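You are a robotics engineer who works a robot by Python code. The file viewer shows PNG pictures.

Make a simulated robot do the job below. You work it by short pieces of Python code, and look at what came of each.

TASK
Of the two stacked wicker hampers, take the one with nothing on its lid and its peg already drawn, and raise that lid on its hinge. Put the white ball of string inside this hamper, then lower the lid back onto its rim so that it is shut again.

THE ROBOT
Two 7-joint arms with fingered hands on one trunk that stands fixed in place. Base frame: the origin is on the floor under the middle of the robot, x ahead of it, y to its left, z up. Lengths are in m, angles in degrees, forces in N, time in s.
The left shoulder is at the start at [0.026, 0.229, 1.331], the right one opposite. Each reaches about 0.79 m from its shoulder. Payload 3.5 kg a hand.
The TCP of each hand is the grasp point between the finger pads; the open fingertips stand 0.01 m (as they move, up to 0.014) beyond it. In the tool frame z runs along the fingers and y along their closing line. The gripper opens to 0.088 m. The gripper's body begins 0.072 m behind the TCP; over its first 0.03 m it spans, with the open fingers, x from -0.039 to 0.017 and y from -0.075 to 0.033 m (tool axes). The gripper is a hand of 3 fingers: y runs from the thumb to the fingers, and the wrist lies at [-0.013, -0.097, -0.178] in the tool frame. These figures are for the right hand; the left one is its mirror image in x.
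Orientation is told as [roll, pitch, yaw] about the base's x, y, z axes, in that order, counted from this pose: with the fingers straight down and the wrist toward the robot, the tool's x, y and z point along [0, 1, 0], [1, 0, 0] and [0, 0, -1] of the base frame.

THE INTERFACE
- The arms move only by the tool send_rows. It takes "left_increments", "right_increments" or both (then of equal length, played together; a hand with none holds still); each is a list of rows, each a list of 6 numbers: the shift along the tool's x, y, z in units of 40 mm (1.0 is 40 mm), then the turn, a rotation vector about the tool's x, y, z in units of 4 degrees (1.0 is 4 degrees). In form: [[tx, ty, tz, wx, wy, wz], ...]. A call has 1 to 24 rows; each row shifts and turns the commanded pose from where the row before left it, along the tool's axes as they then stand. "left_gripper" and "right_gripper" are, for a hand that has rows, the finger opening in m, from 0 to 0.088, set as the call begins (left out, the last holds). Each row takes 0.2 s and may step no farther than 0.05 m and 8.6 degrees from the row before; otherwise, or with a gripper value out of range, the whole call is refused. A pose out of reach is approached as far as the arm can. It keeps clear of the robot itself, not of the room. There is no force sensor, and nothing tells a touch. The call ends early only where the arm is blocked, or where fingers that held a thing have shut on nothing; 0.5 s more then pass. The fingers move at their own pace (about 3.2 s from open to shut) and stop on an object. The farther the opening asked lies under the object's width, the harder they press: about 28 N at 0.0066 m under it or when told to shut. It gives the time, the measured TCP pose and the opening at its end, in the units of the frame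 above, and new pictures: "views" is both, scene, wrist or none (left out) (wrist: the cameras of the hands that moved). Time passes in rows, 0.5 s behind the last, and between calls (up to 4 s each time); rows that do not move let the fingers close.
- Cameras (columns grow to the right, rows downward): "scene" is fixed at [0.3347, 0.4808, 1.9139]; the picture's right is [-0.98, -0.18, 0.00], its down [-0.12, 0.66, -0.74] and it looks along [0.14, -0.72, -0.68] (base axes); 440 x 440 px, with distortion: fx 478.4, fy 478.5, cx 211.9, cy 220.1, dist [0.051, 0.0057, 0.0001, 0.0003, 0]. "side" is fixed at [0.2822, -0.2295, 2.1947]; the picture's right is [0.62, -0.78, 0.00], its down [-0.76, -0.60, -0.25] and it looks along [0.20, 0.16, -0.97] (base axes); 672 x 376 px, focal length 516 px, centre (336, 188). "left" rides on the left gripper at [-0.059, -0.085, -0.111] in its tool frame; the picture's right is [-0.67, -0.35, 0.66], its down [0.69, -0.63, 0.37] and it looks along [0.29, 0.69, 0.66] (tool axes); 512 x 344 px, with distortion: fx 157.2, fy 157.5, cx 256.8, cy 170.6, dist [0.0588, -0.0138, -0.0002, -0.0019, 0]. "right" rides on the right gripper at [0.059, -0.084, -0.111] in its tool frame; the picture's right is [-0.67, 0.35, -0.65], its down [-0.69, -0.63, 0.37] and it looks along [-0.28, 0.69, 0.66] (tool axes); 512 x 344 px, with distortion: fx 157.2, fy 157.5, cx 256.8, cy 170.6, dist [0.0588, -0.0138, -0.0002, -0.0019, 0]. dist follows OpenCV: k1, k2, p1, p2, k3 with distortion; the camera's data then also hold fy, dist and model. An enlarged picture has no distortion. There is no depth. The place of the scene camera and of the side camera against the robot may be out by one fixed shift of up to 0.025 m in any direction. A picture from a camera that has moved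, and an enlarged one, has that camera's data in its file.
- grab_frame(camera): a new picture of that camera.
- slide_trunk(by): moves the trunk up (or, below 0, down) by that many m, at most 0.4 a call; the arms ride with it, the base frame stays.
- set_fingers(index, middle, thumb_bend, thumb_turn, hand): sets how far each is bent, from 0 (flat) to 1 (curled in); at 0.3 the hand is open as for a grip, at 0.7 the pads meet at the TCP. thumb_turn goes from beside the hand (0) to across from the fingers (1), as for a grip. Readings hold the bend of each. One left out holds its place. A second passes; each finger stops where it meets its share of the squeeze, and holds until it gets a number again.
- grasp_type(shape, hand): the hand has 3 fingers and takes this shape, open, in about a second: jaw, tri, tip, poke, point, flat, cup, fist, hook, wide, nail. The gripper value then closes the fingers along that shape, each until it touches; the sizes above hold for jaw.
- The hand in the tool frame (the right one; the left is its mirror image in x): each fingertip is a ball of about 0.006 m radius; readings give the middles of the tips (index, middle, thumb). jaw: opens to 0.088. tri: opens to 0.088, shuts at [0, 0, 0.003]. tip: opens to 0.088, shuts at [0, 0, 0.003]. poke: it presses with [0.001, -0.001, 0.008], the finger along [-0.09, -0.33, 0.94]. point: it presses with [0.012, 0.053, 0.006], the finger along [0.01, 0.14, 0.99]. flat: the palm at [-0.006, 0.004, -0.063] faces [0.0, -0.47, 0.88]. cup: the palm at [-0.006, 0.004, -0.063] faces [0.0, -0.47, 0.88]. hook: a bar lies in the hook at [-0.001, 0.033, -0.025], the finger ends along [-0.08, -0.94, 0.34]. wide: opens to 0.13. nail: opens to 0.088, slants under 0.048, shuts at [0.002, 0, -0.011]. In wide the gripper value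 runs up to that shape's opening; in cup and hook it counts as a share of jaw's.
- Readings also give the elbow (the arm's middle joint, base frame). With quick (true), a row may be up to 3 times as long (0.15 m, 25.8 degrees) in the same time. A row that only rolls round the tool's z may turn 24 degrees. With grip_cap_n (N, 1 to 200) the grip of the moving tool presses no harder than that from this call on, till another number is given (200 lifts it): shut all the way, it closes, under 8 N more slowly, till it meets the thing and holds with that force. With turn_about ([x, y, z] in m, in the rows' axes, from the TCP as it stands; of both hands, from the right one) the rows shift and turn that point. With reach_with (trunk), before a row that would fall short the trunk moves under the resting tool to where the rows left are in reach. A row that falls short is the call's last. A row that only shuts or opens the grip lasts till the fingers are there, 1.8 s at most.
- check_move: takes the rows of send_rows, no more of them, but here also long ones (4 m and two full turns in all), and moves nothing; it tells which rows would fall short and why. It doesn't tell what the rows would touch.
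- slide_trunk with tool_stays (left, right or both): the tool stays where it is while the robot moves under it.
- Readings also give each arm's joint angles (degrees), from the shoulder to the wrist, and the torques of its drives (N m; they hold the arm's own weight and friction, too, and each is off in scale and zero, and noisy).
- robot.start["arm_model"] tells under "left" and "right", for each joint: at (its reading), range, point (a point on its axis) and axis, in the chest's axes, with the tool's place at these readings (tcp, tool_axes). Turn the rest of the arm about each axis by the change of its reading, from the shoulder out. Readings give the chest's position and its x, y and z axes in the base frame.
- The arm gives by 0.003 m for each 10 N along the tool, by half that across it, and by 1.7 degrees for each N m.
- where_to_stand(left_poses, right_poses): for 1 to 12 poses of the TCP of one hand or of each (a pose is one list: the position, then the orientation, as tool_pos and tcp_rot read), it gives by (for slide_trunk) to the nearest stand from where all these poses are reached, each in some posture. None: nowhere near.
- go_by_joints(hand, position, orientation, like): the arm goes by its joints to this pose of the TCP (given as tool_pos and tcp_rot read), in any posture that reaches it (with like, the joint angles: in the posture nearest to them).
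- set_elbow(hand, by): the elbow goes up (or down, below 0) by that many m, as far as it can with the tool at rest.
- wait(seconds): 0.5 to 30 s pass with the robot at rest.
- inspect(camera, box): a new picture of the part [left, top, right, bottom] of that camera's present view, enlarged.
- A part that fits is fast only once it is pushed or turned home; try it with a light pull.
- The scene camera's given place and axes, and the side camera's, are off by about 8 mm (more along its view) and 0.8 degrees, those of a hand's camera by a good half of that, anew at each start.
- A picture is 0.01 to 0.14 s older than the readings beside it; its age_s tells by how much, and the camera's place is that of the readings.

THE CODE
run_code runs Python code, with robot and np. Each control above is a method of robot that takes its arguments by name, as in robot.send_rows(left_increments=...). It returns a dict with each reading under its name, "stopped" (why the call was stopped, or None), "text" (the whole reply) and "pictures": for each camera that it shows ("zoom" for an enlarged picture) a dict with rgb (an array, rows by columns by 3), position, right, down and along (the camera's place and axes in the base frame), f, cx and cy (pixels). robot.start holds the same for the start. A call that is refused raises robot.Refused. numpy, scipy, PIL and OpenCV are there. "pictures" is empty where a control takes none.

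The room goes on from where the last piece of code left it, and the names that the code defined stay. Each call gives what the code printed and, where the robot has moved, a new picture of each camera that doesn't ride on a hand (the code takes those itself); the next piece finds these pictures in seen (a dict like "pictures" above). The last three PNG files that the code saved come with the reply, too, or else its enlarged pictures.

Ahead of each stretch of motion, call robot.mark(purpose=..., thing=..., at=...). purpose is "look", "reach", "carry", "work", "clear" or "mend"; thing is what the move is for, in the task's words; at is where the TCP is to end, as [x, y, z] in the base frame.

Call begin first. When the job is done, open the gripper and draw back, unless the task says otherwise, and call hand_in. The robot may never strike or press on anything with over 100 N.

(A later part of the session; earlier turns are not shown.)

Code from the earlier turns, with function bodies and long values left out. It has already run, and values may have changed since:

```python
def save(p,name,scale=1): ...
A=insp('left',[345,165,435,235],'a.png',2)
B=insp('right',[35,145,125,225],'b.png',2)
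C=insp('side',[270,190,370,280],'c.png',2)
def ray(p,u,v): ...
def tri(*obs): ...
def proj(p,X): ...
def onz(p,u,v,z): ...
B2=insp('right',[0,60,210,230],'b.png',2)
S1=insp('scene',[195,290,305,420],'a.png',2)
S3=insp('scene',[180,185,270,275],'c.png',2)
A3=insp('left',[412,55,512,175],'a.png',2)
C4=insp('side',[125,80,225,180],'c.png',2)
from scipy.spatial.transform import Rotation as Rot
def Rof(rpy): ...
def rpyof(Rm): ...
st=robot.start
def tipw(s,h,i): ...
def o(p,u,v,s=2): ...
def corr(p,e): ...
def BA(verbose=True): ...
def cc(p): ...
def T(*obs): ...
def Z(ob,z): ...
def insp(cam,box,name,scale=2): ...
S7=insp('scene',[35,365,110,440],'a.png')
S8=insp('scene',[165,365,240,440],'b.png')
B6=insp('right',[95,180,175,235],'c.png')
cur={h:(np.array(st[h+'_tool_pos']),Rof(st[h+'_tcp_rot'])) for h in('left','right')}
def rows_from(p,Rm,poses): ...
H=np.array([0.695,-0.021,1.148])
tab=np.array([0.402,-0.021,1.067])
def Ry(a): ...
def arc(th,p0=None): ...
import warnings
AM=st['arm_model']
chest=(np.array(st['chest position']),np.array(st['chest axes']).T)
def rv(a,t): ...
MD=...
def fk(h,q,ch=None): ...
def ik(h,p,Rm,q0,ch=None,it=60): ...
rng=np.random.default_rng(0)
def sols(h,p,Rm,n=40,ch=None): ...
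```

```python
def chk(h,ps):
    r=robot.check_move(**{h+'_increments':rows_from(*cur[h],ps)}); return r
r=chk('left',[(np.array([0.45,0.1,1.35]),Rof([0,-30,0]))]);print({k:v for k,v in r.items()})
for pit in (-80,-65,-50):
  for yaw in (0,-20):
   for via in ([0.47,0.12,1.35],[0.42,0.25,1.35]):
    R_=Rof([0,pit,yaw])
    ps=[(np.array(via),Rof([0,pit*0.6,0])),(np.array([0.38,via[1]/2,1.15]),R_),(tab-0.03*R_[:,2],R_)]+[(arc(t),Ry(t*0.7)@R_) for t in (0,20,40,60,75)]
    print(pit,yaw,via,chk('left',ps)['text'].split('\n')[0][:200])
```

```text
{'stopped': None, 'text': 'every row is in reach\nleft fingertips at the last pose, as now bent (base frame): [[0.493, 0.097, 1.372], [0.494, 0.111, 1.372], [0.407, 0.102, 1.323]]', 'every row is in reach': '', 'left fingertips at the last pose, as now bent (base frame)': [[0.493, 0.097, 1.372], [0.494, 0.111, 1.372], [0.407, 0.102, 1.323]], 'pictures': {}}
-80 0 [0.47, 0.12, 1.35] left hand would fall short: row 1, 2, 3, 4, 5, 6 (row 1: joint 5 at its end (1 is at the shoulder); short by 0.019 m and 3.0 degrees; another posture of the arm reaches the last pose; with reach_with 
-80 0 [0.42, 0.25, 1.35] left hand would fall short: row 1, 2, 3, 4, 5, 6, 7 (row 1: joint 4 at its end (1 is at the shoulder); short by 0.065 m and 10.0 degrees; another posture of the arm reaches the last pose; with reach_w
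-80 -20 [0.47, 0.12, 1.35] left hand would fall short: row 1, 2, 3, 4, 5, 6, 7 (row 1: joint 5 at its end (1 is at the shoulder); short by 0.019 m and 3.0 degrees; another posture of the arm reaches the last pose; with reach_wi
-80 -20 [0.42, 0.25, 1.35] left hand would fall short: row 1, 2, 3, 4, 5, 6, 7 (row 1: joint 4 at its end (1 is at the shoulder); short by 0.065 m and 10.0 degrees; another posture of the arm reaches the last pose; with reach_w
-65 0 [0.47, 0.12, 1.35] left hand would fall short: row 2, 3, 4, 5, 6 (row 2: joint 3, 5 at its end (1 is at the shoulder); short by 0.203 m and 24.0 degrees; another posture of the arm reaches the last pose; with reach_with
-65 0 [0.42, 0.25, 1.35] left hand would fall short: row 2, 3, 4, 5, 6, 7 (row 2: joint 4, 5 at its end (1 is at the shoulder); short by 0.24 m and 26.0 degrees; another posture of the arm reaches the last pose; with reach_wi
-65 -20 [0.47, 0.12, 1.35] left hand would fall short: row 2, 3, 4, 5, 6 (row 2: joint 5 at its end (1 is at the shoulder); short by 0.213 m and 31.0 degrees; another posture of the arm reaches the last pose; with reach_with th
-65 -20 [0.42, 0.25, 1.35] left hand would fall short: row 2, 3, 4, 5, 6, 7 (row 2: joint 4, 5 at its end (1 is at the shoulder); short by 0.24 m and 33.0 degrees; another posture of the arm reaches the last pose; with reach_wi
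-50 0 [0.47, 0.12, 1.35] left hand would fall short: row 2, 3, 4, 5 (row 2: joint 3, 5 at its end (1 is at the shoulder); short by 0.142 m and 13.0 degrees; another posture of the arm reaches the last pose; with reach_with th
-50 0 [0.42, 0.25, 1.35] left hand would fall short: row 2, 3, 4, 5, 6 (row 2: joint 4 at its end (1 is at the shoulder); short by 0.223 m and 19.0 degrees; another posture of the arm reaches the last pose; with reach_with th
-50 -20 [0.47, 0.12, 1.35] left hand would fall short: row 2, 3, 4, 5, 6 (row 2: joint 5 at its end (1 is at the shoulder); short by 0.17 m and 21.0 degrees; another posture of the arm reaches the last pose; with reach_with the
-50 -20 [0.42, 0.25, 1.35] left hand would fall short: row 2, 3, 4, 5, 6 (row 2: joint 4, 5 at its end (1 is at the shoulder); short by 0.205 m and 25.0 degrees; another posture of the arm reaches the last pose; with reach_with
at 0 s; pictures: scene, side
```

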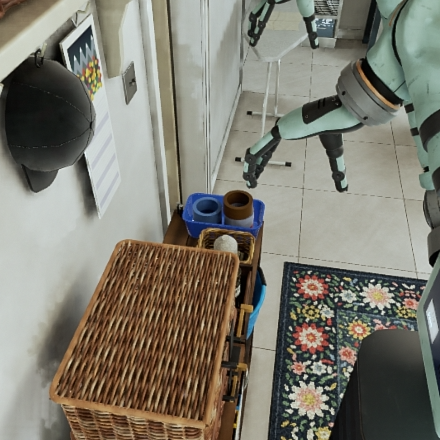

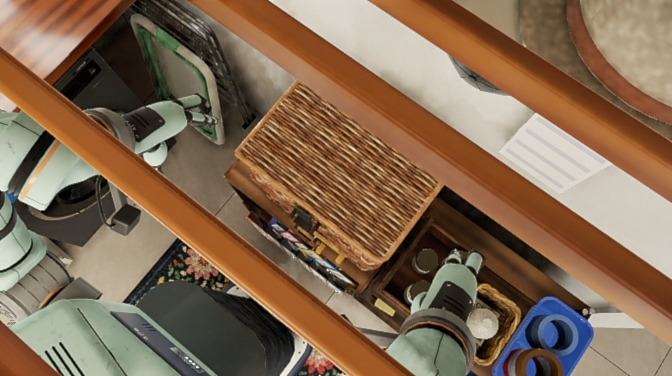

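```python
def swivel(h,q,ch=None):
    ps=fk(h,q,ch)[2];s,e,w=ps[1],ps[3],ps[5];a=(w-s)/np.linalg.norm(w-s);d=np.array([0,0,-1.]);d-=a*(a@d);d/=np.linalg.norm(d);sd=np.cross(a,d)*(1 if h=='left' else -1)
    return np.degrees(np.arctan2((e-s)@sd,(e-s)@d))
def show(h,p,Rm,n=50,ch=None):
    S=sols(h,p,Rm,n,ch);S=sorted(S,key=lambda q:(q[5]>0,swivel(h,q,ch)));last=None
    for q in S:
        k=(q[5]>0,int(swivel(h,q,ch)//15))
        if k!=last and swivel(h,q,ch)>-5: print('   sw',round(swivel(h,q,ch)),q.round(0),fk(h,q,ch)[2][3].round(2))
        last=k
for t,pit in ((0,-70),(35,-45),(70,-20)):
    print(t,arc(t));show('left',arc(t),Rof([0,pit,0]),70)
ball=np.array([0.501,-0.488,0.895])
for yaw in (0,20,45):
    R_=Rof([0,0,yaw])
    ps=[(ball+[0,0,0.15],R_),(ball,R_),(ball+[0,0,0.15],R_),(np.array([0.54,-0.33,1.24]),Rof([0,0,45])),(np.array([0.55,-0.11,1.23]),Rof([0,0,45])),(np.array([0.55,-0.08,1.05]),Rof([0,0,45]))]
    print(yaw,chk('right',ps)['text'])
print('ball');show('right',ball,Rof([0,0,0]))
print('in');show('right',np.array([0.55,-0.08,1.05]),Rof([0,0,45]))
```

```text
0 [ 0.402 -0.021  1.067]
   sw 1 [  1.   1. -53. 105. -84. -61. 102.] [0.03 0.22 1.  ]
   sw 37 [ 26.  14. -74. 105. -49. -99. 116.] [0.16 0.28 1.03]
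   sw 48 [  35.   16.  -81.  105.  -36. -112.  124.] [0.2  0.28 1.05]
   sw 61 [  45.   17.  -90.  106.  -19. -128.  138.] [0.24 0.27 1.08]
   sw 78 [  58.   15. -101.  105.   10. -152.  163.] [0.28 0.25 1.13]
   sw 10 [   8.    5.  -58.  105.   67.   70. -115.] [0.07 0.24 1.  ]
   sw 20 [  14.    9.  -64.  105.   69.   80. -119.] [0.1  0.26 1.01]
   sw 57 [  41.   17.  -87.  105.   70.  122. -132.] [0.22 0.28 1.07]
   sw 73 [  54.   16.  -97.  105.   66.  144. -140.] [0.27 0.26 1.12]
   sw 82 [  60.   15. -103.  105.   60.  160. -148.] [0.29 0.24 1.14]
35 [ 0.4085 -0.021   1.2497]
   sw -1 [  25.  -23.  -41.  127.  -21. -101.   48.] [0.13 0.1  1.05]
   sw 1 [  25.  -22.  -41.  127.  -20. -102.   50.] [0.13 0.1  1.05]
   sw 19 [  38.  -10.  -43.  128.   -4. -121.   70.] [0.2  0.15 1.07]
   sw 31 [  45.   -2.  -46.  128.   10. -133.   87.] [0.24 0.18 1.09]
   sw -1 [ 25. -23. -41. 127.  96. 101. 166.] [0.13 0.1  1.05]
   sw 2 [ 26. -21. -41. 127.  96. 103. 166.] [0.14 0.1  1.05]
   sw 20 [ 38.  -9. -43. 128.  94. 122. 168.] [0.2  0.15 1.07]
   sw 104 [ 100.   28.  -83.  130.  128.  162. -142.] [0.33 0.24 1.37]
   sw 120 [ 114.   28.  -94.  130.  155.  144. -111.] [0.31 0.23 1.44]
   sw 158 [ 145.   19. -118.  129. -164.  106.  -61.] [0.22 0.14 1.55]
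   sw 167 [ 152.   15. -122.  129. -157.   97.  -52.] [0.19 0.12 1.56]
70 [ 0.5187 -0.021   1.3956]
   sw -1 [  86.  -22.   12.   87.   20. -138.   63.] [0.27 0.05 1.27]
   sw 1 [  86.  -20.   10.   87.   24. -140.   66.] [0.28 0.06 1.27]
   sw 71 [  98.   24.  -42.   88.   88. -134.  112.] [0.33 0.23 1.38]
   sw 85 [ 104.   30.  -53.   88.   91. -123.  112.] [0.32 0.25 1.41]
   sw 95 [ 110.   34.  -62.   89.   94. -114.  111.] [0.31 0.26 1.44]
   sw 117 [125.  39. -84.  89.  99. -94. 109.] [0.27 0.26 1.51]
   sw 173 [ 160.   25. -137.   88.  123.  -44.   91.] [0.15 0.17 1.6 ]
   sw -2 [ 86. -22.  12.  87.  94. 138. 137.] [0.27 0.05 1.27]
   sw 12 [ 85. -13.   1.  87. 100. 147. 140.] [0.3  0.09 1.27]
   sw 23 [ 85.  -6.  -7.  87. 107. 152. 143.] [0.31 0.12 1.28]
   sw 54 [ 91.  14. -29.  88. 143. 146. 172.] [0.34 0.2  1.33]
   sw 93 [ 109.   34.  -61.   89. -163.  115. -145.] [0.31 0.26 1.44]
   sw 108 [ 118.   38.  -74.   89. -147.  102. -133.] [0.29 0.26 1.48]
   sw 147 [ 146.   35. -114.   89. -108.   66. -113.] [0.21 0.23 1.57]
0 every row is in reach
right fingertips at the last pose, as now bent (base frame): [[0.579, -0.041, 1.047], [0.59, -0.051, 1.046], [0.513, -0.115, 1.048]]
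20 every row is in reach
right fingertips at the last pose, as now bent (base frame): [[0.579, -0.041, 1.047], [0.59, -0.051, 1.046], [0.513, -0.115, 1.048]]
45 every row is in reach
right fingertips at the last pose, as now bent (base frame): [[0.579, -0.041, 1.047], [0.59, -0.051, 1.046], [0.513, -0.115, 1.048]]
ball
   sw 1 [ 25.  18.  38.  70.  45. -82. -13.] [ 0.17 -0.34  1.05]
   sw 29 [ 18.  33.  15.  70.  58. -72.  -0.] [ 0.13 -0.4   1.07]
   sw 72 [ 20.  56. -21.  70.  73. -49.  13.] [ 0.13 -0.48  1.14]
   sw 75 [ 21.  58. -25.  70.  74. -47.  14.] [ 0.13 -0.48  1.15]
   sw 95 [ 29.  67. -48.  70.  80. -34.  19.] [ 0.14 -0.5   1.19]
   sw 121 [ 50.  73. -87.  71.  87. -16.  24.] [ 0.18 -0.5   1.25]
   sw 143 [  69.   70. -120.   71.  118.   -1.    1.] [ 0.22 -0.48  1.29]
   sw 37 [  17.   37.    8.   70. -156.   68.  145.] [ 0.13 -0.42  1.08]
   sw 78 [  21.   59.  -27.   70. -129.   46.  171.] [ 0.13 -0.48  1.15]
   sw 107 [  38.   71.  -64.   71. -110.   26. -172.] [ 0.16 -0.5   1.22]
   sw 131 [  60.   72. -103.   71.  -95.    9. -160.] [ 0.2  -0.49  1.27]
   sw 138 [  65.   71. -113.   71.  -89.    4. -158.] [ 0.21 -0.48  1.28]
in
   sw 10 [  43.    4.   -3.   84.   63. -109.   13.] [ 0.25 -0.23  1.09]
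   sw 40 [ 48.  24. -26.  85.  75. -92.  22.] [ 0.27 -0.31  1.13]
   sw 75 [ 63.  41. -57.  86.  86. -66.  27.] [ 0.29 -0.37  1.22]
   sw 150 [ 112.   35. -136.   85.  164.   -8.  -30.] [ 0.32 -0.28  1.42]
   sw 1 [ 43.  -1.   3.  84. 164. 113. 115.] [ 0.24 -0.2   1.09]
   sw 35 [  47.   21.  -22.   85. -164.   95.  143.] [ 0.26 -0.3   1.12]
   sw 78 [  65.   42.  -60.   86. -128.   64.  172.] [ 0.29 -0.37  1.23]
   sw 114 [  90.   47. -100.   86. -100.   34. -172.] [ 0.31 -0.35  1.34]
   sw 131 [ 102.   43. -118.   86.  -81.   20. -172.] [ 0.32 -0.32  1.39]
   sw 150 [ 112.   35. -136.   85.  -22.    8.  148.] [ 0.32 -0.28  1.42]
   sw 157 [ 115.   31. -143.   85.   26.    8.  104.] [ 0.31 -0.26  1.43]
at 0 s; pictures: scene, side
```

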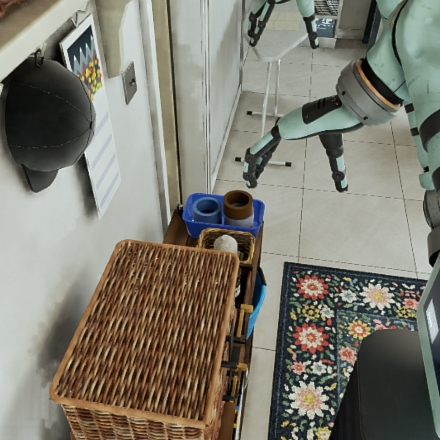

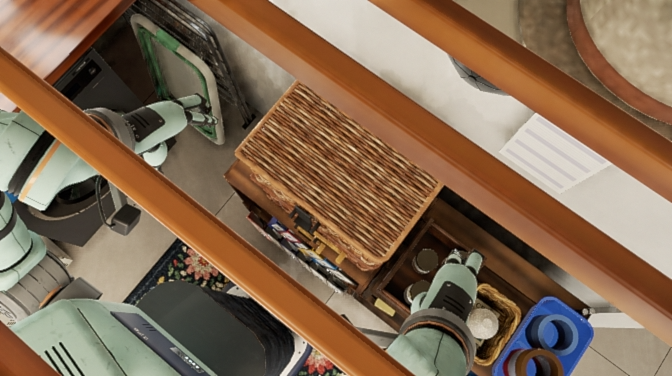

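```python
pre=np.array([0.36,-0.021,1.068]);Rp=Rof([0,-85,0])
show('left',pre,Rp,80)
for t,pit in ((25,-68),(50,-52),(73,-36)):
    print(t,arc(t));show('left',arc(t),Rof([0,pit,0]),50)
qs=np.array(st['left_joint angles'])
for seed in ([15,14,-74,105,-65,-95,135],[10,12,-70,105,60,80,-100]):
    qg,e=ik('left',pre,Rp,seed);print(qg,e,swivel('left',qg))
    for s in np.linspace(0,1,11):
        x,Q,ps,ax=fk('left',qs+(qg-qs)*s);print(round(s,1),x.round(3),'z',Q[:,2].round(2),'w',ps[5].round(3),'e',ps[3].round(2))
print(robot.where_to_stand(left_poses=[[0.36,-0.021,1.068,0,-85,0]])['text'])
```

```text
sw 0 [  -1.    3.  -58.   98. -105.  -71.  124.] [0.02 0.23 0.99]
   sw 18 [ 11.   9. -68.  99. -85. -87. 123.] [0.08 0.26 1.  ]
   sw 41 [  27.   14.  -83.   99.  -59. -111.  129.] [0.16 0.28 1.03]
   sw 52 [  35.   14.  -91.   99.  -45. -125.  137.] [0.2  0.27 1.05]
   sw 64 [  44.   14.  -99.   99.  -25. -143.  150.] [0.23 0.26 1.08]
   sw -5 [ -4.   1. -55.  98.  32.  67. -91.] [0.   0.22 0.99]
   sw 11 [   6.    7.  -64.   98.   41.   80. -103.] [0.05 0.25 1.  ]
   sw 23 [  14.   11.  -71.   99.   46.   92. -111.] [0.1  0.27 1.01]
   sw 35 [  23.   13.  -79.   99.   48.  105. -119.] [0.14 0.27 1.02]
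   sw 48 [  33.   14.  -88.   99.   48.  121. -129.] [0.18 0.27 1.04]
   sw 66 [  45.   13. -100.   99.   42.  146. -144.] [0.23 0.26 1.08]
25 [ 0.3952 -0.021   1.1984]
   sw -1 [  6.  -7. -52. 124. -60. -63.  65.] [0.06 0.18 1.  ]
   sw 1 [  8.  -6. -53. 124. -59. -65.  66.] [0.07 0.18 1.  ]
   sw 22 [ 23.   4. -59. 124. -45. -88.  80.] [0.14 0.23 1.02]
   sw 33 [  31.    9.  -64.  125.  -36. -100.   89.] [0.18 0.25 1.04]
   sw 77 [  67.   19.  -86.  125.   27. -162.  153.] [0.31 0.25 1.18]
   sw 5 [  11.   -4.  -54.  124.   86.   69. -150.] [0.08 0.19 1.  ]
   sw 44 [  39.   13.  -69.  125.   80.  113. -155.] [0.22 0.26 1.07]
50 [ 0.4446 -0.021   1.3204]
   sw 4 [ 40. -23. -30. 122. -18. -99.  46.] [0.18 0.09 1.09]
   sw 41 [  59.    3.  -41.  124.   17. -131.   89.] [0.29 0.19 1.15]
   sw 61 [  71.   15.  -50.  124.   41. -146.  117.] [0.32 0.23 1.22]
   sw 5 [ 40. -23. -30. 122. 101.  99. 165.] [0.18 0.09 1.09]
   sw 36 [ 56.  -0. -39. 123. 101. 127. 172.] [0.28 0.18 1.14]
   sw 74 [  79.   22.  -57.  124.  110.  152. -172.] [0.33 0.25 1.27]
   sw 76 [  81.   23.  -58.  125.  111.  152. -171.] [0.34 0.25 1.27]
   sw 161 [ 151.   24. -121.  125. -164.   99.  -64.] [0.19 0.17 1.58]
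   sw 172 [ 158.   19. -127.  124. -157.   90.  -54.] [0.16 0.14 1.59]
73 [ 0.5319 -0.021   1.4045]
   sw 1 [  77.  -23.    3.   96.    3. -116.   49.] [0.27 0.06 1.23]
   sw 16 [  77.  -12.   -6.   96.   19. -124.   64.] [0.29 0.1  1.23]
   sw 63 [  89.   20.  -37.   96.   62. -130.  104.] [0.34 0.23 1.33]
   sw 135 [ 136.   39. -102.   97.   83.  -81.  123.] [0.24 0.25 1.55]
   sw 177 [ 162.   22. -139.   97.   89.  -43.  126.] [0.14 0.15 1.6 ]
   sw 3 [ 77. -21.   2.  96. 107. 117. 153.] [0.27 0.07 1.23]
   sw 23 [ 78.  -7. -11.  96. 116. 128. 160.] [0.31 0.12 1.24]
   sw 61 [  88.   19.  -36.   96.  146.  130. -172.] [0.34 0.22 1.32]
   sw 78 [  96.   28.  -49.   97.  164.  123. -155.] [0.33 0.25 1.37]
   sw 111 [ 118.   39.  -79.   98. -163.  100. -122.] [0.29 0.27 1.48]
   sw 122 [ 126.   40.  -89.   98. -154.   92. -113.] [0.27 0.27 1.51]
   sw 139 [ 139.   38. -106.   97. -140.   77. -100.] [0.23 0.25 1.56]
[  19.8172   12.5758  -76.3926   98.7632  -71.0686 -100.0736  125.2116] 4.840262517531087e-05 30.546213937178255
0.0 [0.334 0.069 1.581] z [ 0.  0. -1.] w [0.236 0.082 1.759] e [0.15 0.3  1.6 ]
0.1 [0.432 0.023 1.511] z [ 0.04 -0.22 -0.97] w [0.328 0.06  1.681] e [0.21 0.29 1.56]
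0.2 [ 0.498 -0.032  1.428] z [ 0.02 -0.52 -0.85] w [0.398 0.046 1.586] e [0.26 0.29 1.52]
0.3 [ 0.528 -0.088  1.347] z [-0.02 -0.82 -0.58] w [0.442 0.038 1.481] e [0.3  0.29 1.46]
0.4 [ 0.529 -0.133  1.279] z [-0.02 -0.99 -0.17] w [0.459 0.033 1.372] e [0.33 0.29 1.38]
0.5 [ 0.515 -0.158  1.227] z [ 0.14 -0.96  0.26] w [0.45  0.03  1.268] e [0.33 0.29 1.31]
0.6 [ 0.494 -0.161  1.187] z [ 0.43 -0.74  0.52] w [0.418 0.027 1.175] e [0.32 0.29 1.23]
0.7 [ 0.471 -0.145  1.152] z [ 0.73 -0.45  0.51] w [0.368 0.022 1.098] e [0.29 0.29 1.16]
0.8 [ 0.443 -0.113  1.12 ] z [ 0.93 -0.21  0.31] w [0.306 0.014 1.041] e [0.25 0.29 1.1 ]
0.9 [ 0.407 -0.071  1.091] z [ 1.   -0.07  0.07] w [0.24  0.004 1.004] e [0.19 0.28 1.05]
1.0 [ 0.36  -0.021  1.068] z [ 1.    0.   -0.09] w [ 0.174 -0.008  0.987] e [0.12 0.27 1.01]
[   9.0672    8.7555  -66.5956   98.5232   43.2295   84.4493 -106.2347] 0.00012424934964750439 15.196062048090496
0.0 [0.334 0.069 1.581] z [ 0.  0. -1.] w [0.236 0.082 1.759] e [0.15 0.3  1.6 ]
0.1 [0.348 0.031 1.477] z [-0.4  -0.04 -0.92] w [0.331 0.059 1.678] e [0.21 0.29 1.56]
0.2 [0.332 0.002 1.392] z [-0.75 -0.08 -0.65] w [0.402 0.044 1.578] e [0.27 0.29 1.51]
0.3 [ 0.301 -0.021  1.337] z [-0.96 -0.13 -0.25] w [0.445 0.035 1.469] e [0.31 0.29 1.44]
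0.4 [ 0.274 -0.039  1.309] z [-0.96 -0.17  0.23] w [0.459 0.03  1.357] e [0.33 0.29 1.36]
0.5 [ 0.264 -0.05   1.301] z [-0.73 -0.18  0.66] w [0.446 0.026 1.253] e [0.33 0.29 1.28]
0.6 [ 0.277 -0.054  1.294] z [-0.31 -0.16  0.94] w [0.411 0.023 1.161] e [0.31 0.29 1.2 ]
0.7 [ 0.308 -0.05   1.272] z [ 0.19 -0.11  0.98] w [0.359 0.018 1.088] e [0.27 0.29 1.13]
0.8 [ 0.342 -0.041  1.226] z [ 0.64 -0.04  0.77] w [0.298 0.011 1.035] e [0.22 0.28 1.07]
0.9 [ 0.364 -0.029  1.155] z [0.93 0.   0.38] w [0.234 0.002 1.002] e [0.15 0.27 1.02]
1.0 [ 0.36  -0.021  1.068] z [ 1.    0.   -0.09] w [ 0.174 -0.008  0.987] e [0.07 0.26 1.  ]
by: 0.0
at 0 s; pictures: scene, side
```

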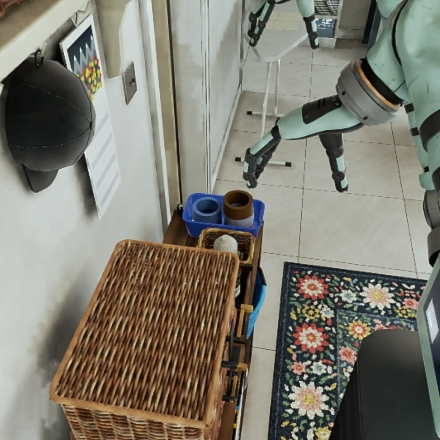

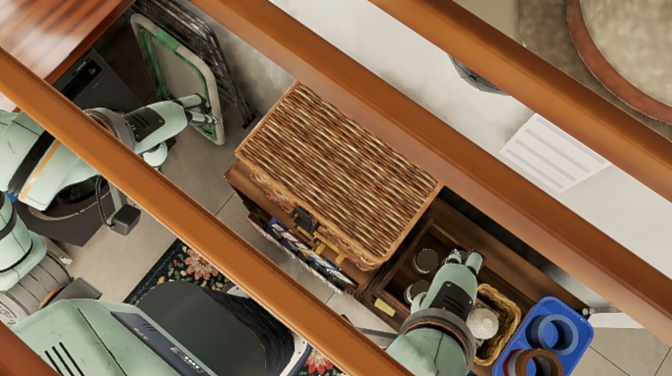

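```python
mid=np.array([0.41,0.02,1.30]);Rm_=Rof([0,-65,0])
for seed in ([45,10,-60,128,-20,-110,90],[35,0,-55,128,-35,-90,70]):
    qg,e=ik('left',mid,Rm_,seed);print(qg,e,swivel('left',qg))
    for s in np.linspace(0,1,11):
        x,Q,ps,ax=fk('left',qs+(qg-qs)*s);print(round(s,1),x.round(3),'thumb',(x+Q@[0,-.055,0]).round(2),'fing',(x+Q@[0,.06,0]).round(2),'cam',(x+Q@[-.059,-.085,-.111]).round(2),'w',ps[5].round(3),'e',ps[3].round(2))
P_=[[0.41,0.02,1.30,0,-65,0],[0.385,0,1.19,0,-76,0],[0.372,-0.015,1.12,0,-82,0]]+[list(map(float,np.r_[arc(t),0,-85+t*0.68,0])) for t in (0,10,20,30,40,50,60,73)]
print(robot.where_to_stand(left_poses=P_)['text'])
```

```text
[  44.9546    9.7954  -49.1572  136.1305   -8.669  -114.803    79.9362] 5.08417060115014e-07 39.35060641877618
0.0 [0.334 0.069 1.581] thumb [0.28 0.07 1.58] fing [0.39 0.07 1.58] cam [0.25 0.01 1.69] w [0.236 0.082 1.759] e [0.15 0.3  1.6 ]
0.1 [ 0.382 -0.007  1.515] thumb [ 0.33 -0.    1.52] fing [ 0.44 -0.01  1.51] cam [ 0.3  -0.04  1.64] w [0.289 0.043 1.688] e [0.2  0.29 1.57]
0.2 [ 0.387 -0.092  1.452] thumb [ 0.33 -0.09  1.46] fing [ 0.45 -0.1   1.44] cam [ 0.32 -0.08  1.59] w [0.324 0.014 1.612] e [0.24 0.28 1.54]
0.3 [ 0.356 -0.166  1.414] thumb [ 0.31 -0.15  1.43] fing [ 0.41 -0.18  1.39] cam [ 0.34 -0.1   1.55] w [ 0.34  -0.006  1.537] e [0.28 0.27 1.49]
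0.4 [ 0.316 -0.212  1.412] thumb [ 0.28 -0.19  1.45] fing [ 0.36 -0.24  1.37] cam [ 0.35 -0.11  1.51] w [ 0.34  -0.018  1.468] e [0.31 0.27 1.44]
0.5 [ 0.296 -0.223  1.437] thumb [ 0.28 -0.19  1.48] fing [ 0.31 -0.26  1.39] cam [ 0.37 -0.09  1.46] w [ 0.326 -0.024  1.409] e [0.33 0.26 1.38]
0.6 [ 0.31  -0.202  1.46 ] thumb [ 0.32 -0.16  1.49] fing [ 0.3  -0.25  1.43] cam [ 0.38 -0.08  1.4 ] w [ 0.304 -0.024  1.363] e [0.34 0.26 1.32]
0.7 [ 0.347 -0.158  1.458] thumb [ 0.37 -0.11  1.46] fing [ 0.32 -0.21  1.46] cam [ 0.36 -0.07  1.33] w [ 0.278 -0.017  1.329] e [0.33 0.26 1.26]
0.8 [ 0.387 -0.102  1.425] thumb [ 0.4  -0.06  1.39] fing [ 0.37 -0.15  1.46] cam [ 0.33 -0.07  1.29] w [ 0.252 -0.006  1.308] e [0.31 0.25 1.2 ]
0.9 [ 0.41  -0.042  1.367] thumb [ 0.41 -0.02  1.32] fing [ 0.41 -0.07  1.42] cam [ 0.29 -0.06  1.27] w [0.228 0.011 1.295] e [0.29 0.25 1.14]
1.0 [0.41 0.02 1.3 ] thumb [0.39 0.02 1.25] fing [0.44 0.02 1.35] cam [ 0.27 -0.04  1.27] w [0.208 0.033 1.287] e [0.25 0.24 1.09]
[ 33.1266  -1.9467 -43.4849 135.5651 -22.4353 -96.2439  59.6052] 8.379371799477661e-07 20.944385021057666
0.0 [0.334 0.069 1.581] thumb [0.28 0.07 1.58] fing [0.39 0.07 1.58] cam [0.25 0.01 1.69] w [0.236 0.082 1.759] e [0.15 0.3  1.6 ]
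0.1 [ 0.383 -0.008  1.504] thumb [ 0.33 -0.    1.51] fing [ 0.44 -0.01  1.5 ] cam [ 0.3  -0.05  1.62] w [0.294 0.036 1.681] e [0.2  0.29 1.57]
0.2 [ 0.387 -0.094  1.427] thumb [ 0.33 -0.09  1.44] fing [ 0.45 -0.1   1.42] cam [ 0.32 -0.09  1.56] w [0.33  0.002 1.596] e [0.25 0.27 1.53]
0.3 [ 0.349 -0.17   1.376] thumb [ 0.3  -0.16  1.4 ] fing [ 0.4  -0.18  1.35] cam [ 0.33 -0.12  1.52] w [ 0.343 -0.021  1.514] e [0.3  0.26 1.47]
0.4 [ 0.296 -0.22   1.367] thumb [ 0.26 -0.2   1.4 ] fing [ 0.34 -0.24  1.33] cam [ 0.34 -0.13  1.48] w [ 0.337 -0.036  1.441] e [0.32 0.25 1.41]
0.5 [ 0.263 -0.237  1.396] thumb [ 0.25 -0.2   1.44] fing [ 0.28 -0.27  1.35] cam [ 0.35 -0.12  1.44] w [ 0.318 -0.042  1.383] e [0.34 0.24 1.34]
0.6 [ 0.268 -0.219  1.434] thumb [ 0.28 -0.17  1.46] fing [ 0.26 -0.27  1.4 ] cam [ 0.35 -0.1   1.39] w [ 0.291 -0.04   1.341] e [0.34 0.24 1.27]
0.7 [ 0.307 -0.175  1.452] thumb [ 0.33 -0.13  1.46] fing [ 0.28 -0.23  1.45] cam [ 0.34 -0.09  1.33] w [ 0.263 -0.032  1.315] e [0.32 0.23 1.2 ]
0.8 [ 0.358 -0.114  1.433] thumb [ 0.38 -0.07  1.4 ] fing [ 0.33 -0.16  1.46] cam [ 0.32 -0.08  1.29] w [ 0.239 -0.016  1.3  ] e [0.29 0.22 1.14]
0.9 [ 0.398 -0.047  1.377] thumb [ 0.4  -0.02  1.33] fing [ 0.4  -0.07  1.43] cam [ 0.29 -0.06  1.27] w [0.221 0.005 1.292] e [0.24 0.21 1.09]
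1.0 [0.41 0.02 1.3 ] thumb [0.39 0.02 1.25] fing [0.44 0.02 1.35] cam [ 0.27 -0.04  1.27] w [0.208 0.033 1.287] e [0.19 0.19 1.05]
by: 0.0
at 0 s; pictures: scene, side
```

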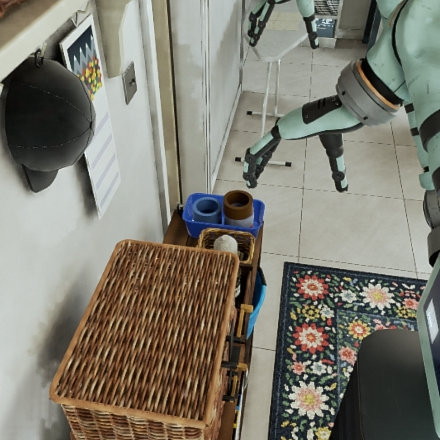

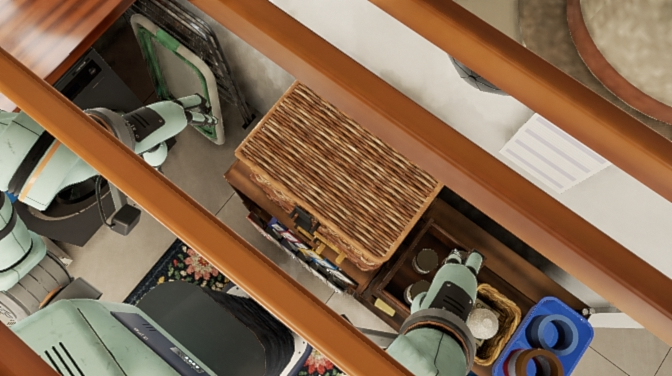

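```python
def boxd(P,lo,hi): return np.linalg.norm(np.maximum(0,np.maximum(np.array(lo)-P,P-np.array(hi))),axis=-1)
HP=np.array([[0,-.055,0.005],[0,.06,0.005],[0,.04,-.06],[-.059,-.085,-.111],[0,-.04,-.11],[.013,-.097,-.178]]);HR=np.array([.008,.012,.025,.035,.04,.05])
def evalq(qg):
    X=[];cl=9;wx=9
    for s in np.linspace(0,1,21):
        x,Q,ps,ax=fk('left',qs+(qg-qs)*s);X.append(x);W=x+HP@Q.T
        cl=min(cl,(boxd(W,[.41,-.22,.8],[.71,.175,1.165])-HR).min(),(boxd(W,[.38,-.15,.8],[.71,.02,1.09])-HR).min(),boxd(np.linspace(ps[3],ps[5],5),[.42,-.22,.8],[.71,.175,1.165]).min()-.055);wx=min(wx,W[:,0].min())
    X=np.array(X);d=X[-1]-X[0];t=np.clip((X-X[0])@d/(d@d),0,1);dev=np.linalg.norm(X-X[0]-np.outer(t,d),axis=1).max()
    Ln=np.linalg.norm(np.diff(X,axis=0),axis=1).sum()+np.linalg.norm(X[-1]-pre)
    ang=np.linalg.norm(Rot.from_matrix(Q.T@Rp).as_rotvec())
    return Ln,dev,cl,wx,ang,X[-1],Q
from scipy.optimize import minimize
def cost(qg):
    Ln,dev,cl,wx,ang,x,Q=evalq(qg)
    return Ln+0.15*ang+200*(max(0,dev-.18)**2+max(0,.05-cl)**2+max(0,.2-wx)**2)+1e-3*(max(0,qg[5]+50)**2+max(0,qg[3]-135)**2+max(0,8-qg[1])**2)
for seed in ([45,10,-49,134,-9,-115,80],[30,10,-60,125,-50,-70,70]):
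    s=minimize(cost,seed,method='Nelder-Mead',options=dict(maxfev=900,initial_simplex=np.vstack([seed,seed+10*np.eye(7)])))
    r=evalq(s.x);print(s.x.round(0),s.fun,np.array(r[:5]),r[5],rpyof(r[6]),swivel('left',s.x))
print(np.array(evalq(np.array([45,10,-49,136,-9,-115,80]))[:5]))
```

```text
[ 73.  63. -75. 136. -21. -49. 112.] 0.7595965131866242 [0.6253 0.1076 0.0513 0.2363 0.8818] [0.4185 0.0015 1.2747] [ 32.2252 -61.4477 -76.1051] 94.28458055698023
[ 75.  63. -78. 136. -23. -50. 110.] 0.759882517725348 [0.6263 0.1069 0.0498 0.2363 0.8883] [ 0.4214 -0.0003  1.2717] [ 41.955  -58.6792 -84.0954] 96.11184143322284
[0.9978 0.2777 0.0774 0.2091 0.3453]
at 0 s; pictures: none, as the robot has not moved
```

```python
qpre,_=ik('left',pre,Rp,[27,14,-83,99,-59,-111,129])
def seg(qa,qb,n=15):
    X=[];cl=9;wx=9
    for s in np.linspace(0,1,n):
        x,Q,ps,ax=fk('left',qa+(qb-qa)*s);X.append(x);W=x+HP@Q.T
        cl=min(cl,(boxd(W,[.41,-.22,.8],[.71,.175,1.165])-HR).min(),boxd(np.linspace(ps[3],ps[5],5),[.42,-.22,.8],[.71,.175,1.165]).min()-.055)
        if W[-1,2]>1.15: wx=min(wx,W[:,0].min())
    X=np.array(X);d=X[-1]-X[0];t=np.clip((X-X[0])@d/(d@d),0,1);dev=np.linalg.norm(X-X[0]-np.outer(t,d),axis=1).max()
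    return np.linalg.norm(np.diff(X,axis=0),axis=1).sum(),dev,cl,wx
def cost(qg):
    a=seg(qs,qg);b=seg(qg,qpre)
    return a[0]+b[0]+0.002*max(0,swivel('left',qg)-60)+300*(max(0,a[1]-.16)**2+max(0,.06-a[2])**2+max(0,.03-b[2])**2+max(0,.205-min(a[3],b[3]))**2)+1e-3*(max(0,qg[5]+55)**2+max(0,qg[3]-135)**2)
seed=np.array([60,45,-75,130,-35,-60,110.])
s=minimize(cost,seed,method='Nelder-Mead',options=dict(maxfev=1200,initial_simplex=np.vstack([seed,seed+10*np.eye(7)])))
qm=s.x;x,Q,ps,_=fk('left',qm);print(qm.round(0),np.array(seg(qs,qm)),np.array(seg(qm,qpre)),x,rpyof(Q),Q[:,2],swivel('left',qm),ps[3],ps[5])
for s_ in np.linspace(0,1,6):
    x,Q,ps,ax=fk('left',qs+(qm-qs)*s_);print(x,ps[3],ps[5])
```

```text
[ 112.   47. -120.  136.  -30.  -88.  154.] [0.4704 0.1353 0.0581 0.2363] [0.2303 0.0388 0.0226 0.2524] [ 0.3566 -0.0567  1.2776] [  53.3505  -64.8178 -106.385 ] [ 0.6174 -0.7446 -0.254 ] 130.49614618578934 [0.2976 0.3282 1.4375] [0.2682 0.1221 1.2394]
[0.3335 0.069  1.5808] [0.1485 0.3037 1.5986] [0.2363 0.0817 1.7585]
[ 0.4255 -0.0158  1.5055] [0.1877 0.3047 1.5766] [0.3073 0.0552 1.6545]
[ 0.4445 -0.0948  1.4305] [0.2231 0.3078 1.5488] [0.3484 0.0495 1.5361]
[ 0.4292 -0.1192  1.3656] [0.2538 0.313  1.5157] [0.3539 0.062  1.4178]
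[ 0.3997 -0.1003  1.3063] [0.2789 0.3199 1.4782] [0.3247 0.0881 1.3146]
[ 0.3566 -0.0567  1.2776] [0.2976 0.3282 1.4375] [0.2682 0.1221 1.2394]
at 0 s; pictures: none, as the robot has not moved
```

```python
for q in ([73,63,-75,136,-21,-49,112],[62,52,-72,134,-28,-58,110],[58,42,-66,135,-25,-62,100],[55,35,-62,136,-22,-68,90],[58,42,-70,136,-25,-75,110],[52,35,-66,136,-30,-75,100]):
    q=np.array(q,float);x,Q,ps,_=fk('left',q);print(q,np.array(seg(qs,q)),np.array(seg(q,qpre)),'\n   ',x,Q[:,2],Q[:,1],round(swivel('left',q)),ps[3],ps[5])
```

```text
[ 73.  63. -75. 136. -21. -49. 112.] [0.4057 0.1069 0.0551 0.2363] [ 0.2755  0.0719 -0.012   0.292 ] 
    [0.4202 0.0012 1.2784] [ 0.7014 -0.5915 -0.3978] [ 0.1024 -0.4687  0.8775] 94 [0.2568 0.4426 1.3058] [0.2944 0.1602 1.2675]
[ 62.  52. -72. 134. -28. -58. 110.] [0.4499 0.1158 0.03   0.2363] [ 0.2361  0.0577 -0.012   0.2803] 
    [ 0.4137 -0.021   1.2555] [ 0.7482 -0.5906 -0.3026] [ 0.0908 -0.3606  0.9284] 84 [0.2683 0.415  1.2352] [0.2801 0.1282 1.2221]
[ 58.  42. -66. 135. -25. -62. 100.] [0.4548 0.1164 0.0514 0.2363] [ 0.2603  0.0607 -0.012   0.2593] 
    [ 0.3925 -0.0513  1.2823] [ 0.768  -0.599  -0.2269] [ 0.0496 -0.2976  0.9535] 74 [0.2778 0.378  1.1959] [0.2591 0.0936 1.2328]
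[ 55.  35. -62. 136. -22. -68.  90.] [0.481  0.1326 0.0671 0.2363] [ 0.2746  0.0597 -0.012   0.2429] 
    [ 0.3864 -0.0564  1.3007] [ 0.8291 -0.5286 -0.1826] [ 0.0329 -0.2798  0.9596] 66 [0.2783 0.3502 1.1685] [0.2427 0.0749 1.2429]
[ 58.  42. -70. 136. -25. -75. 110.] [0.4785 0.135  0.0415 0.2363] [ 0.2392  0.0504 -0.012   0.248 ] 
    [ 0.3979 -0.0325  1.2731] [ 0.811  -0.5432 -0.2175] [ 0.1334 -0.1902  0.9727] 75 [0.2771 0.3778 1.1941] [0.2479 0.093  1.2185]
[ 52.  35. -66. 136. -30. -75. 100.] [0.5028 0.1399 0.0451 0.2333] [ 0.2452  0.0472 -0.0096  0.2333] 
    [ 0.3856 -0.0398  1.2851] [ 0.8572 -0.4952 -0.142 ] [ 0.065  -0.1695  0.9835] 66 [0.2679 0.3539 1.1539] [0.2332 0.0756 1.2164]
at 0 s; pictures: none, as the robot has not moved
```

```python
qm=np.array([55,35,-62,135,-22,-68,90.]);x,Q,_,_=fk('left',qm)
robot.mark(purpose='reach',thing='lid of the upper wicker hamper (its hasp tab)',at=[0.401,-0.021,1.067])
try:
    r=robot.go_by_joints(hand='left',position=[float(v) for v in x],orientation=[float(v) for v in rpyof(Q)],like=[float(v) for v in qm]);print(r['text'])
except robot.Refused as e: print('refused',e)
print(x,rpyof(Q))
```

```text
refused it found no way there; nothing moved
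[ 0.3931 -0.0556  1.2974] [ 49.1274 -73.211  -81.9418]
at 0 s; pictures: scene, side
```

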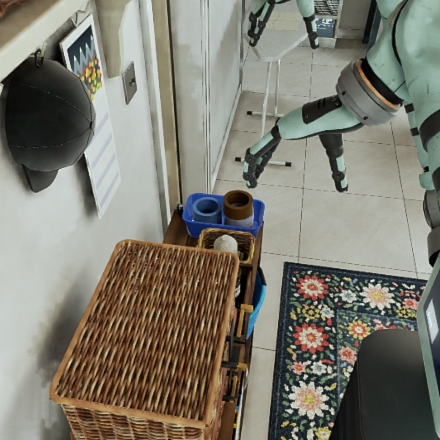

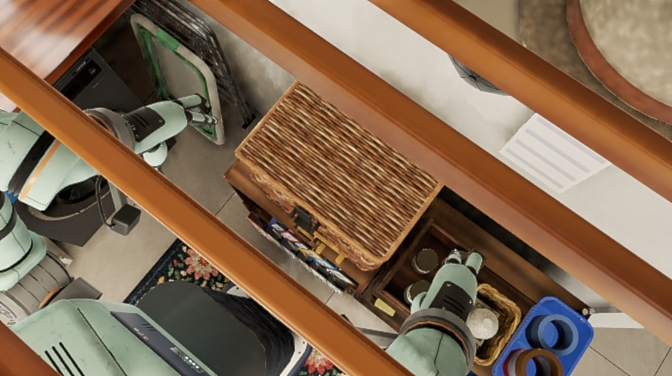

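```python
def segd(p,a,b):
    t=np.clip((p-a)@(b-a)/((b-a)@(b-a)),0,1);return np.linalg.norm(p-a-t*(b-a))
ps_=[]
for s_ in np.linspace(0,1,13):
    q=qs+(qm-qs)*s_;x,Q,ps,ax=fk('left',q);cam=x+Q@HP[3];print(q.round(0),x.round(3),cam.round(3),round(segd(cam,ps[4],ps[5]),3));ps_.append((x,Q))
print(chk('left',ps_[1:])['text'])
print(chk('left',ps_[1:]+[(pre,Rp)])['text'])
print(robot.where_to_stand(left_poses=[list(map(float,np.r_[p,rpyof(Q)])) for p,Q in ps_[1:]])['text'])
```

```text
[ 153.   52.  -85.   76. -112.  129. -168.] [0.334 0.069 1.581] [0.248 0.01  1.692] 0.099
[ 145.   51.  -83.   81. -104.  112. -146.] [0.376 0.028 1.532] [ 0.296 -0.016  1.654] 0.099
[ 136.   49.  -81.   86.  -97.   96. -125.] [ 0.4   -0.02   1.483] [ 0.333 -0.039  1.617] 0.099
[ 128.   48.  -79.   91.  -89.   80. -103.] [ 0.405 -0.068  1.438] [ 0.361 -0.053  1.583] 0.099
[120.  47. -77.  96. -82.  63. -82.] [ 0.397 -0.11   1.405] [ 0.386 -0.058  1.547] 0.099
[112.  45. -75. 101. -74.  47. -60.] [ 0.382 -0.142  1.386] [ 0.407 -0.053  1.506] 0.099
[104.  44. -73. 106. -67.  30. -39.] [ 0.369 -0.161  1.378] [ 0.424 -0.042  1.455] 0.099
[ 96.  42. -71. 110. -59.  14. -17.] [ 0.363 -0.166  1.375] [ 0.428 -0.03   1.394] 0.099
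[ 88.  41. -70. 115. -52.  -2.   4.] [ 0.365 -0.159  1.372] [ 0.415 -0.022  1.33 ] 0.099
[ 79.  39. -68. 120. -44. -19.  26.] [ 0.372 -0.142  1.363] [ 0.385 -0.02   1.274] 0.099
[ 71.  38. -66. 125. -37. -35.  47.] [ 0.382 -0.118  1.347] [ 0.343 -0.022  1.236] 0.099
[ 63.  36. -64. 130. -29. -52.  69.] [ 0.389 -0.089  1.324] [ 0.3   -0.024  1.221] 0.099
[ 55.  35. -62. 135. -22. -68.  90.] [ 0.393 -0.056  1.297] [ 0.265 -0.022  1.224] 0.099
every row is in reach
left fingertips at the last pose, as now bent (base frame): [[0.393, -0.073, 1.342], [0.402, -0.062, 1.346], [0.391, -0.04, 1.249]]
every row is in reach
left fingertips at the last pose, as now bent (base frame): [[0.366, -0.024, 1.116], [0.367, -0.01, 1.117], [0.357, -0.019, 1.017]]
by: 0.0
at 0 s; pictures: scene, side
```

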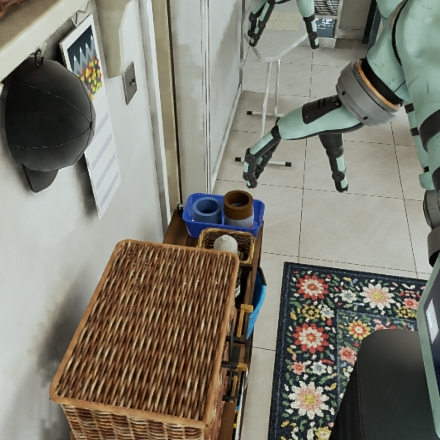

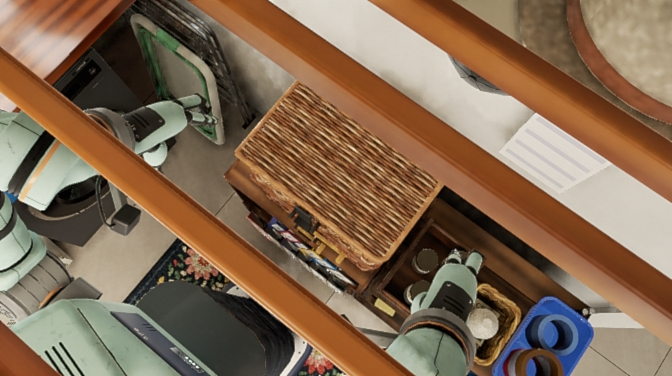

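```python
from scipy.spatial.transform import Slerp, RotationSpline
from scipy.interpolate import CubicSpline
def ang(Ra,Rb): return np.degrees(np.linalg.norm(Rot.from_matrix(Ra.T@Rb).as_rotvec()))
def tot(ps): return sum(np.linalg.norm(a[0]-b[0]) for a,b in zip(ps,ps[1:])),sum(ang(a[1],b[1]) for a,b in zip(ps,ps[1:]))
print(tot(ps_+[(pre,Rp)]))
def spline(way,n=200):
    d=[max(np.linalg.norm(a[0]-b[0])/0.05,ang(a[1],b[1])/8.6) for a,b in zip(way,way[1:])];t=np.r_[0,np.cumsum(d)]
    cs=CubicSpline(t,[w[0] for w in way],bc_type='natural');Rr=way[len(way)//2][1]
    rs=CubicSpline(t,[Rot.from_matrix(w[1]@Rr.T).as_rotvec() for w in way],bc_type='natural');tt=np.linspace(0,t[-1],n)
    return list(zip(cs(tt),Rot.from_rotvec(rs(tt)).as_matrix()@Rr))
def resample(path,dp=0.045,da=8.0,n=None):
    d=[max(np.linalg.norm(a[0]-b[0])/dp,ang(a[1],b[1])/da,1e-9) for a,b in zip(path,path[1:])];t=np.r_[0,np.cumsum(d)]
    n=n or int(np.ceil(t[-1]));tt=np.linspace(0,t[-1],n+1)[1:];P=np.array([p for p,_ in path])
    Rs=Slerp(t,Rot.from_matrix([r for _,r in path]))(np.minimum(tt,t[-1])).as_matrix()
    return [(np.array([np.interp(x,t,P[:,k]) for k in range(3)]),Q) for x,Q in zip(tt,Rs)]
arcps=[(arc(t),Rof([0,-85+0.68*t,0])) for t in (0,15,30,45,60,73)]
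def Rax(a,d): return Rot.from_euler(a,d,degrees=True).as_matrix()
res=[]
for rx in (-25,-40,-55,-70):
  for rz in (-20,-35,-50):
    Rv=Rot.from_rotvec(np.radians([rx,0,rz])).as_matrix()@Rof([0,-40,0])
    pv=np.array([0.31,0.06,1.42])-Rv@HP[5]
    R2=Rax('z',-18)@Rof([0,-76,0])
    path=spline([cur['left'],(pv,Rv),(np.array([0.372,-0.04,1.19]),R2),(pre,Rp)],60)
    txt=chk('left',resample(path,n=18)+arcps)['text'].split('\n')[0][:120]
    print(rx,rz,pv,np.round(tot(path),2),txt)
```

```text
(np.float64(0.7158669763909766), np.float64(339.25351642654766))
-25 -20 [ 0.4777 -0.0442  1.3722] [  0.62 114.53] left hand would fall short: row 8, 9, 10, 11, 12, 13, 14, 15, 16, 17, 18, 19, 20, 21, 22 (row 8: joint 5 at its end (1 i
-25 -35 [ 0.4485 -0.0836  1.3819] [  0.62 125.38] left hand would fall short: row 9, 10, 11, 12, 13, 14, 15, 16, 17, 18, 19, 20, 21, 22, 23 (row 9: joint 5 at its end (1 
-25 -50 [ 0.4097 -0.1145  1.3905] [  0.63 142.91] left hand would fall short: row 9, 10, 11, 12, 13, 14, 15, 16, 17, 18, 19, 20, 21, 22, 23, 24 (row 9: joint 5 at its end
-40 -20 [ 0.4751 -0.0552  1.3932] [  0.63 133.31] left hand would fall short: row 8, 9, 10, 11, 12, 13, 14, 15, 16, 17, 18, 19, 20, 21, 22 (row 8: joint 5 at its end (1 i
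-40 -35 [ 0.4444 -0.0918  1.408 ] [  0.63 142.09] left hand would fall short: row 8, 9, 10, 11, 12, 13, 14, 15, 16, 17, 18, 19, 20, 21, 22, 23 (row 8: joint 5 at its end 
-40 -50 [ 0.4046 -0.1197  1.4213] [  0.64 157.04] left hand would fall short: row 9, 10, 11, 12, 13, 14, 15, 16, 17, 18, 19, 20, 21, 22, 23, 24 (row 9: joint 5 at its end
-55 -20 [ 0.473  -0.0611  1.4166] [  0.64 156.1 ] left hand would fall short: row 8, 9, 10, 11, 12, 13, 14, 15, 16, 17, 18, 19, 20, 21, 22 (row 8: joint 5 at its end (1 i
-55 -35 [ 0.4414 -0.0941  1.4361] [  0.64 163.22] left hand would fall short: row 8, 9, 10, 11, 12, 13, 14, 15, 16, 17, 18, 19, 20, 21, 22, 23 (row 8: joint 5 at its end 
-55 -50 [ 0.4011 -0.1185  1.4534] [  0.65 175.86] left hand would fall short: row 9, 10, 11, 12, 13, 14, 15, 16, 17, 18, 19, 20, 21, 22, 23 (row 9: joint 5 at its end (1 
-70 -20 [ 0.4715 -0.0613  1.4412] [  0.64 181.19] left hand would fall short: row 8, 9, 10, 11, 12, 13, 14, 15, 16, 17, 18, 19, 20, 21, 22 (row 8: joint 5 at its end (1 i
-70 -35 [ 0.4394 -0.0901  1.4647] [  0.65 187.05] left hand would fall short: row 8, 9, 10, 11, 12, 13, 14, 15, 16, 17, 18, 19, 20, 21, 22 (row 8: joint 5 at its end (1 i
-70 -50 [ 0.3993 -0.1104  1.4852] [  0.66 197.8 ] left hand would fall short: row 8, 9, 10, 11, 12, 13, 14, 15, 16, 17, 18, 19, 20, 21, 22, 23 (row 8: joint 5 at its end
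at 0 s; pictures: scene, side
```

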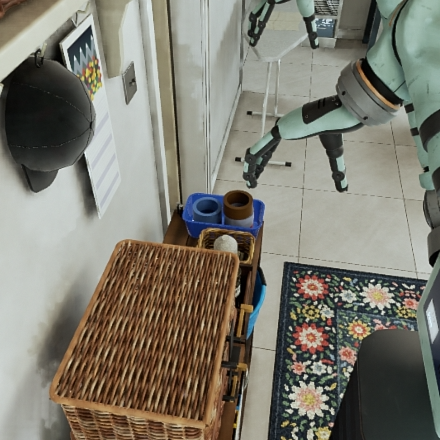

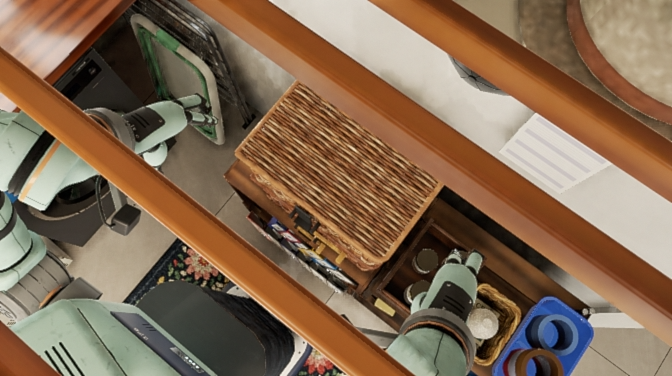

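```python
def bez(c,n):
    t=np.linspace(0,1,n)[:,None];c=c.reshape(2,7)
    return (1-t)**3*qs+3*t*(1-t)**2*c[0]+3*t*t*(1-t)*c[1]+t**3*qpre
def evalc(c,n=17):
    Qs=bez(c,n);F=[fk('left',q) for q in Qs];Ln=an=pen=0
    for i,(x,Q,ps,ax) in enumerate(F):
        W=x+HP@Q.T;cl=(boxd(W,[.41,-.22,.8],[.71,.175,1.165])-HR).min()
        pen+=max(0,(.045 if i<n-3 else .03)-cl)**2+(max(0,.21-W[:,0].min())**2 if W[-1,2]>1.15 else 0)+max(0,x[0]-.52)**2
        if i: Ln+=np.linalg.norm(x-F[i-1][0]);an+=np.degrees(np.arccos(min(1,(np.trace(Q.T@F[i-1][1])/1.0001-1)/2)))
    pen+=1e-5*(np.maximum(0,Qs[:,3]-134)**2).sum()+1e-5*(np.maximum(0,-125-Qs[:,4])**2).sum()
    return Ln,an,pen
def cost(c):
    Ln,an,pen=evalc(c);return Ln/0.05+an/8.6+20000*pen
c0=np.r_[[100,45,-72,105,-60,20,-30],[60,40,-62,160,-20,-60,80]].astype(float)
s=minimize(cost,c0,method='L-BFGS-B',options=dict(maxfun=2500,eps=0.05))
c1=s.x;print(c1.round(0),evalc(c0),evalc(c1))
for w in (0,0.25,0.5,0.75,1):
    c=c0+(c1-c0)*w;path=[fk('left',q)[:2] for q in bez(c,80)]
    print(w,np.round(evalc(c),4),chk('left',resample(path,n=18)+arcps)['text'].split('\n')[0][:160])
for q in bez(c1,11): x,Q,ps,_=fk('left',q);print(q.round(0),x,ps[3],ps[5])
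```

```text
[  2.  41.  28.  92.   3.  87.  39.  49.   6. -44. 183. -85. -35. -17.] (np.float64(0.7086809717193566), np.float64(326.0907522052346), np.float64(0.004988955700480018)) (np.float64(0.5575539219324966), np.float64(293.31685854717364), np.float64(5.109672083411375e-06))
0 [  0.7087 326.0908   0.005 ] left hand would fall short: row 22 (row 22: the arm would meet the robot's body; short by 0.04 m and 5.0 degrees; another posture of the arm reaches the last po
0.25 [  0.6878 314.408    0.0019] left hand would fall short: row 16 (row 16: the arm would meet the robot's body; short by 0.003 m and 1.0 degrees; another posture of the arm reaches the last p
0.5 [  0.6492 304.848    0.0003] left hand would fall short: row 22 (row 22: the arm would meet the robot's body; short by 0.08 m and 10.0 degrees; another posture of the arm reaches the last p
0.75 [  0.5932 297.5211   0.0001] left hand would fall short: row 22 (row 22: the arm would meet the robot's body; short by 0.08 m and 10.0 degrees; another posture of the arm reaches the last p
1 [  0.5576 293.3169   0.    ] every row is in reach
[ 153.   52.  -85.   76. -112.  129. -168.] [0.3335 0.069  1.5808] [0.1485 0.3037 1.5986] [0.2363 0.0817 1.7585]
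[ 113.   48.  -56.   83.  -83.  114. -113.] [ 0.3344 -0.0157  1.4679] [0.2796 0.3259 1.4736] [0.382  0.104  1.6248]
[ 84.  43. -38.  93. -65.  95. -71.] [ 0.3343 -0.0279  1.4386] [0.3155 0.3487 1.3355] [0.4325 0.1405 1.4953]
[ 63.  37. -27. 104. -55.  73. -40.] [ 0.344  -0.0254  1.4233] [0.3001 0.3571 1.2272] [0.4225 0.16   1.3968]
[ 50.  32. -24. 115. -51.  48. -16.] [ 0.3507 -0.0282  1.4141] [0.2699 0.3498 1.1542] [0.3826 0.1553 1.3332]
[ 42.  26. -27. 125. -52.  21.   4.] [ 0.3525 -0.0325  1.4124] [0.2436 0.3317 1.1087] [0.3325 0.1326 1.296 ]
[ 37.  21. -34. 132. -56.  -6.  21.] [ 0.3527 -0.0312  1.4098] [0.2257 0.3086 1.0819] [0.2835 0.1012 1.2723]
[ 35.  17. -45. 134. -60. -34.  40.] [ 0.3564 -0.0277  1.3876] [0.2138 0.2864 1.0662] [0.2426 0.0654 1.2476]
[ 34.  14. -57. 130. -64. -61.  62.] [ 0.364  -0.0319  1.3283] [0.2027 0.2705 1.0553] [0.2129 0.0257 1.2055]
[ 32.  13. -71. 119. -64. -87.  91.] [ 0.3683 -0.0399  1.2223] [0.1867 0.2657 1.044 ] [ 0.1927 -0.01    1.1249]
[  27.   14.  -83.   99.  -59. -111.  129.] [ 0.36  -0.021  1.068] [0.1585 0.2755 1.0293] [ 0.1743 -0.0083  0.987 ]
at 0 s; pictures: scene, side
```

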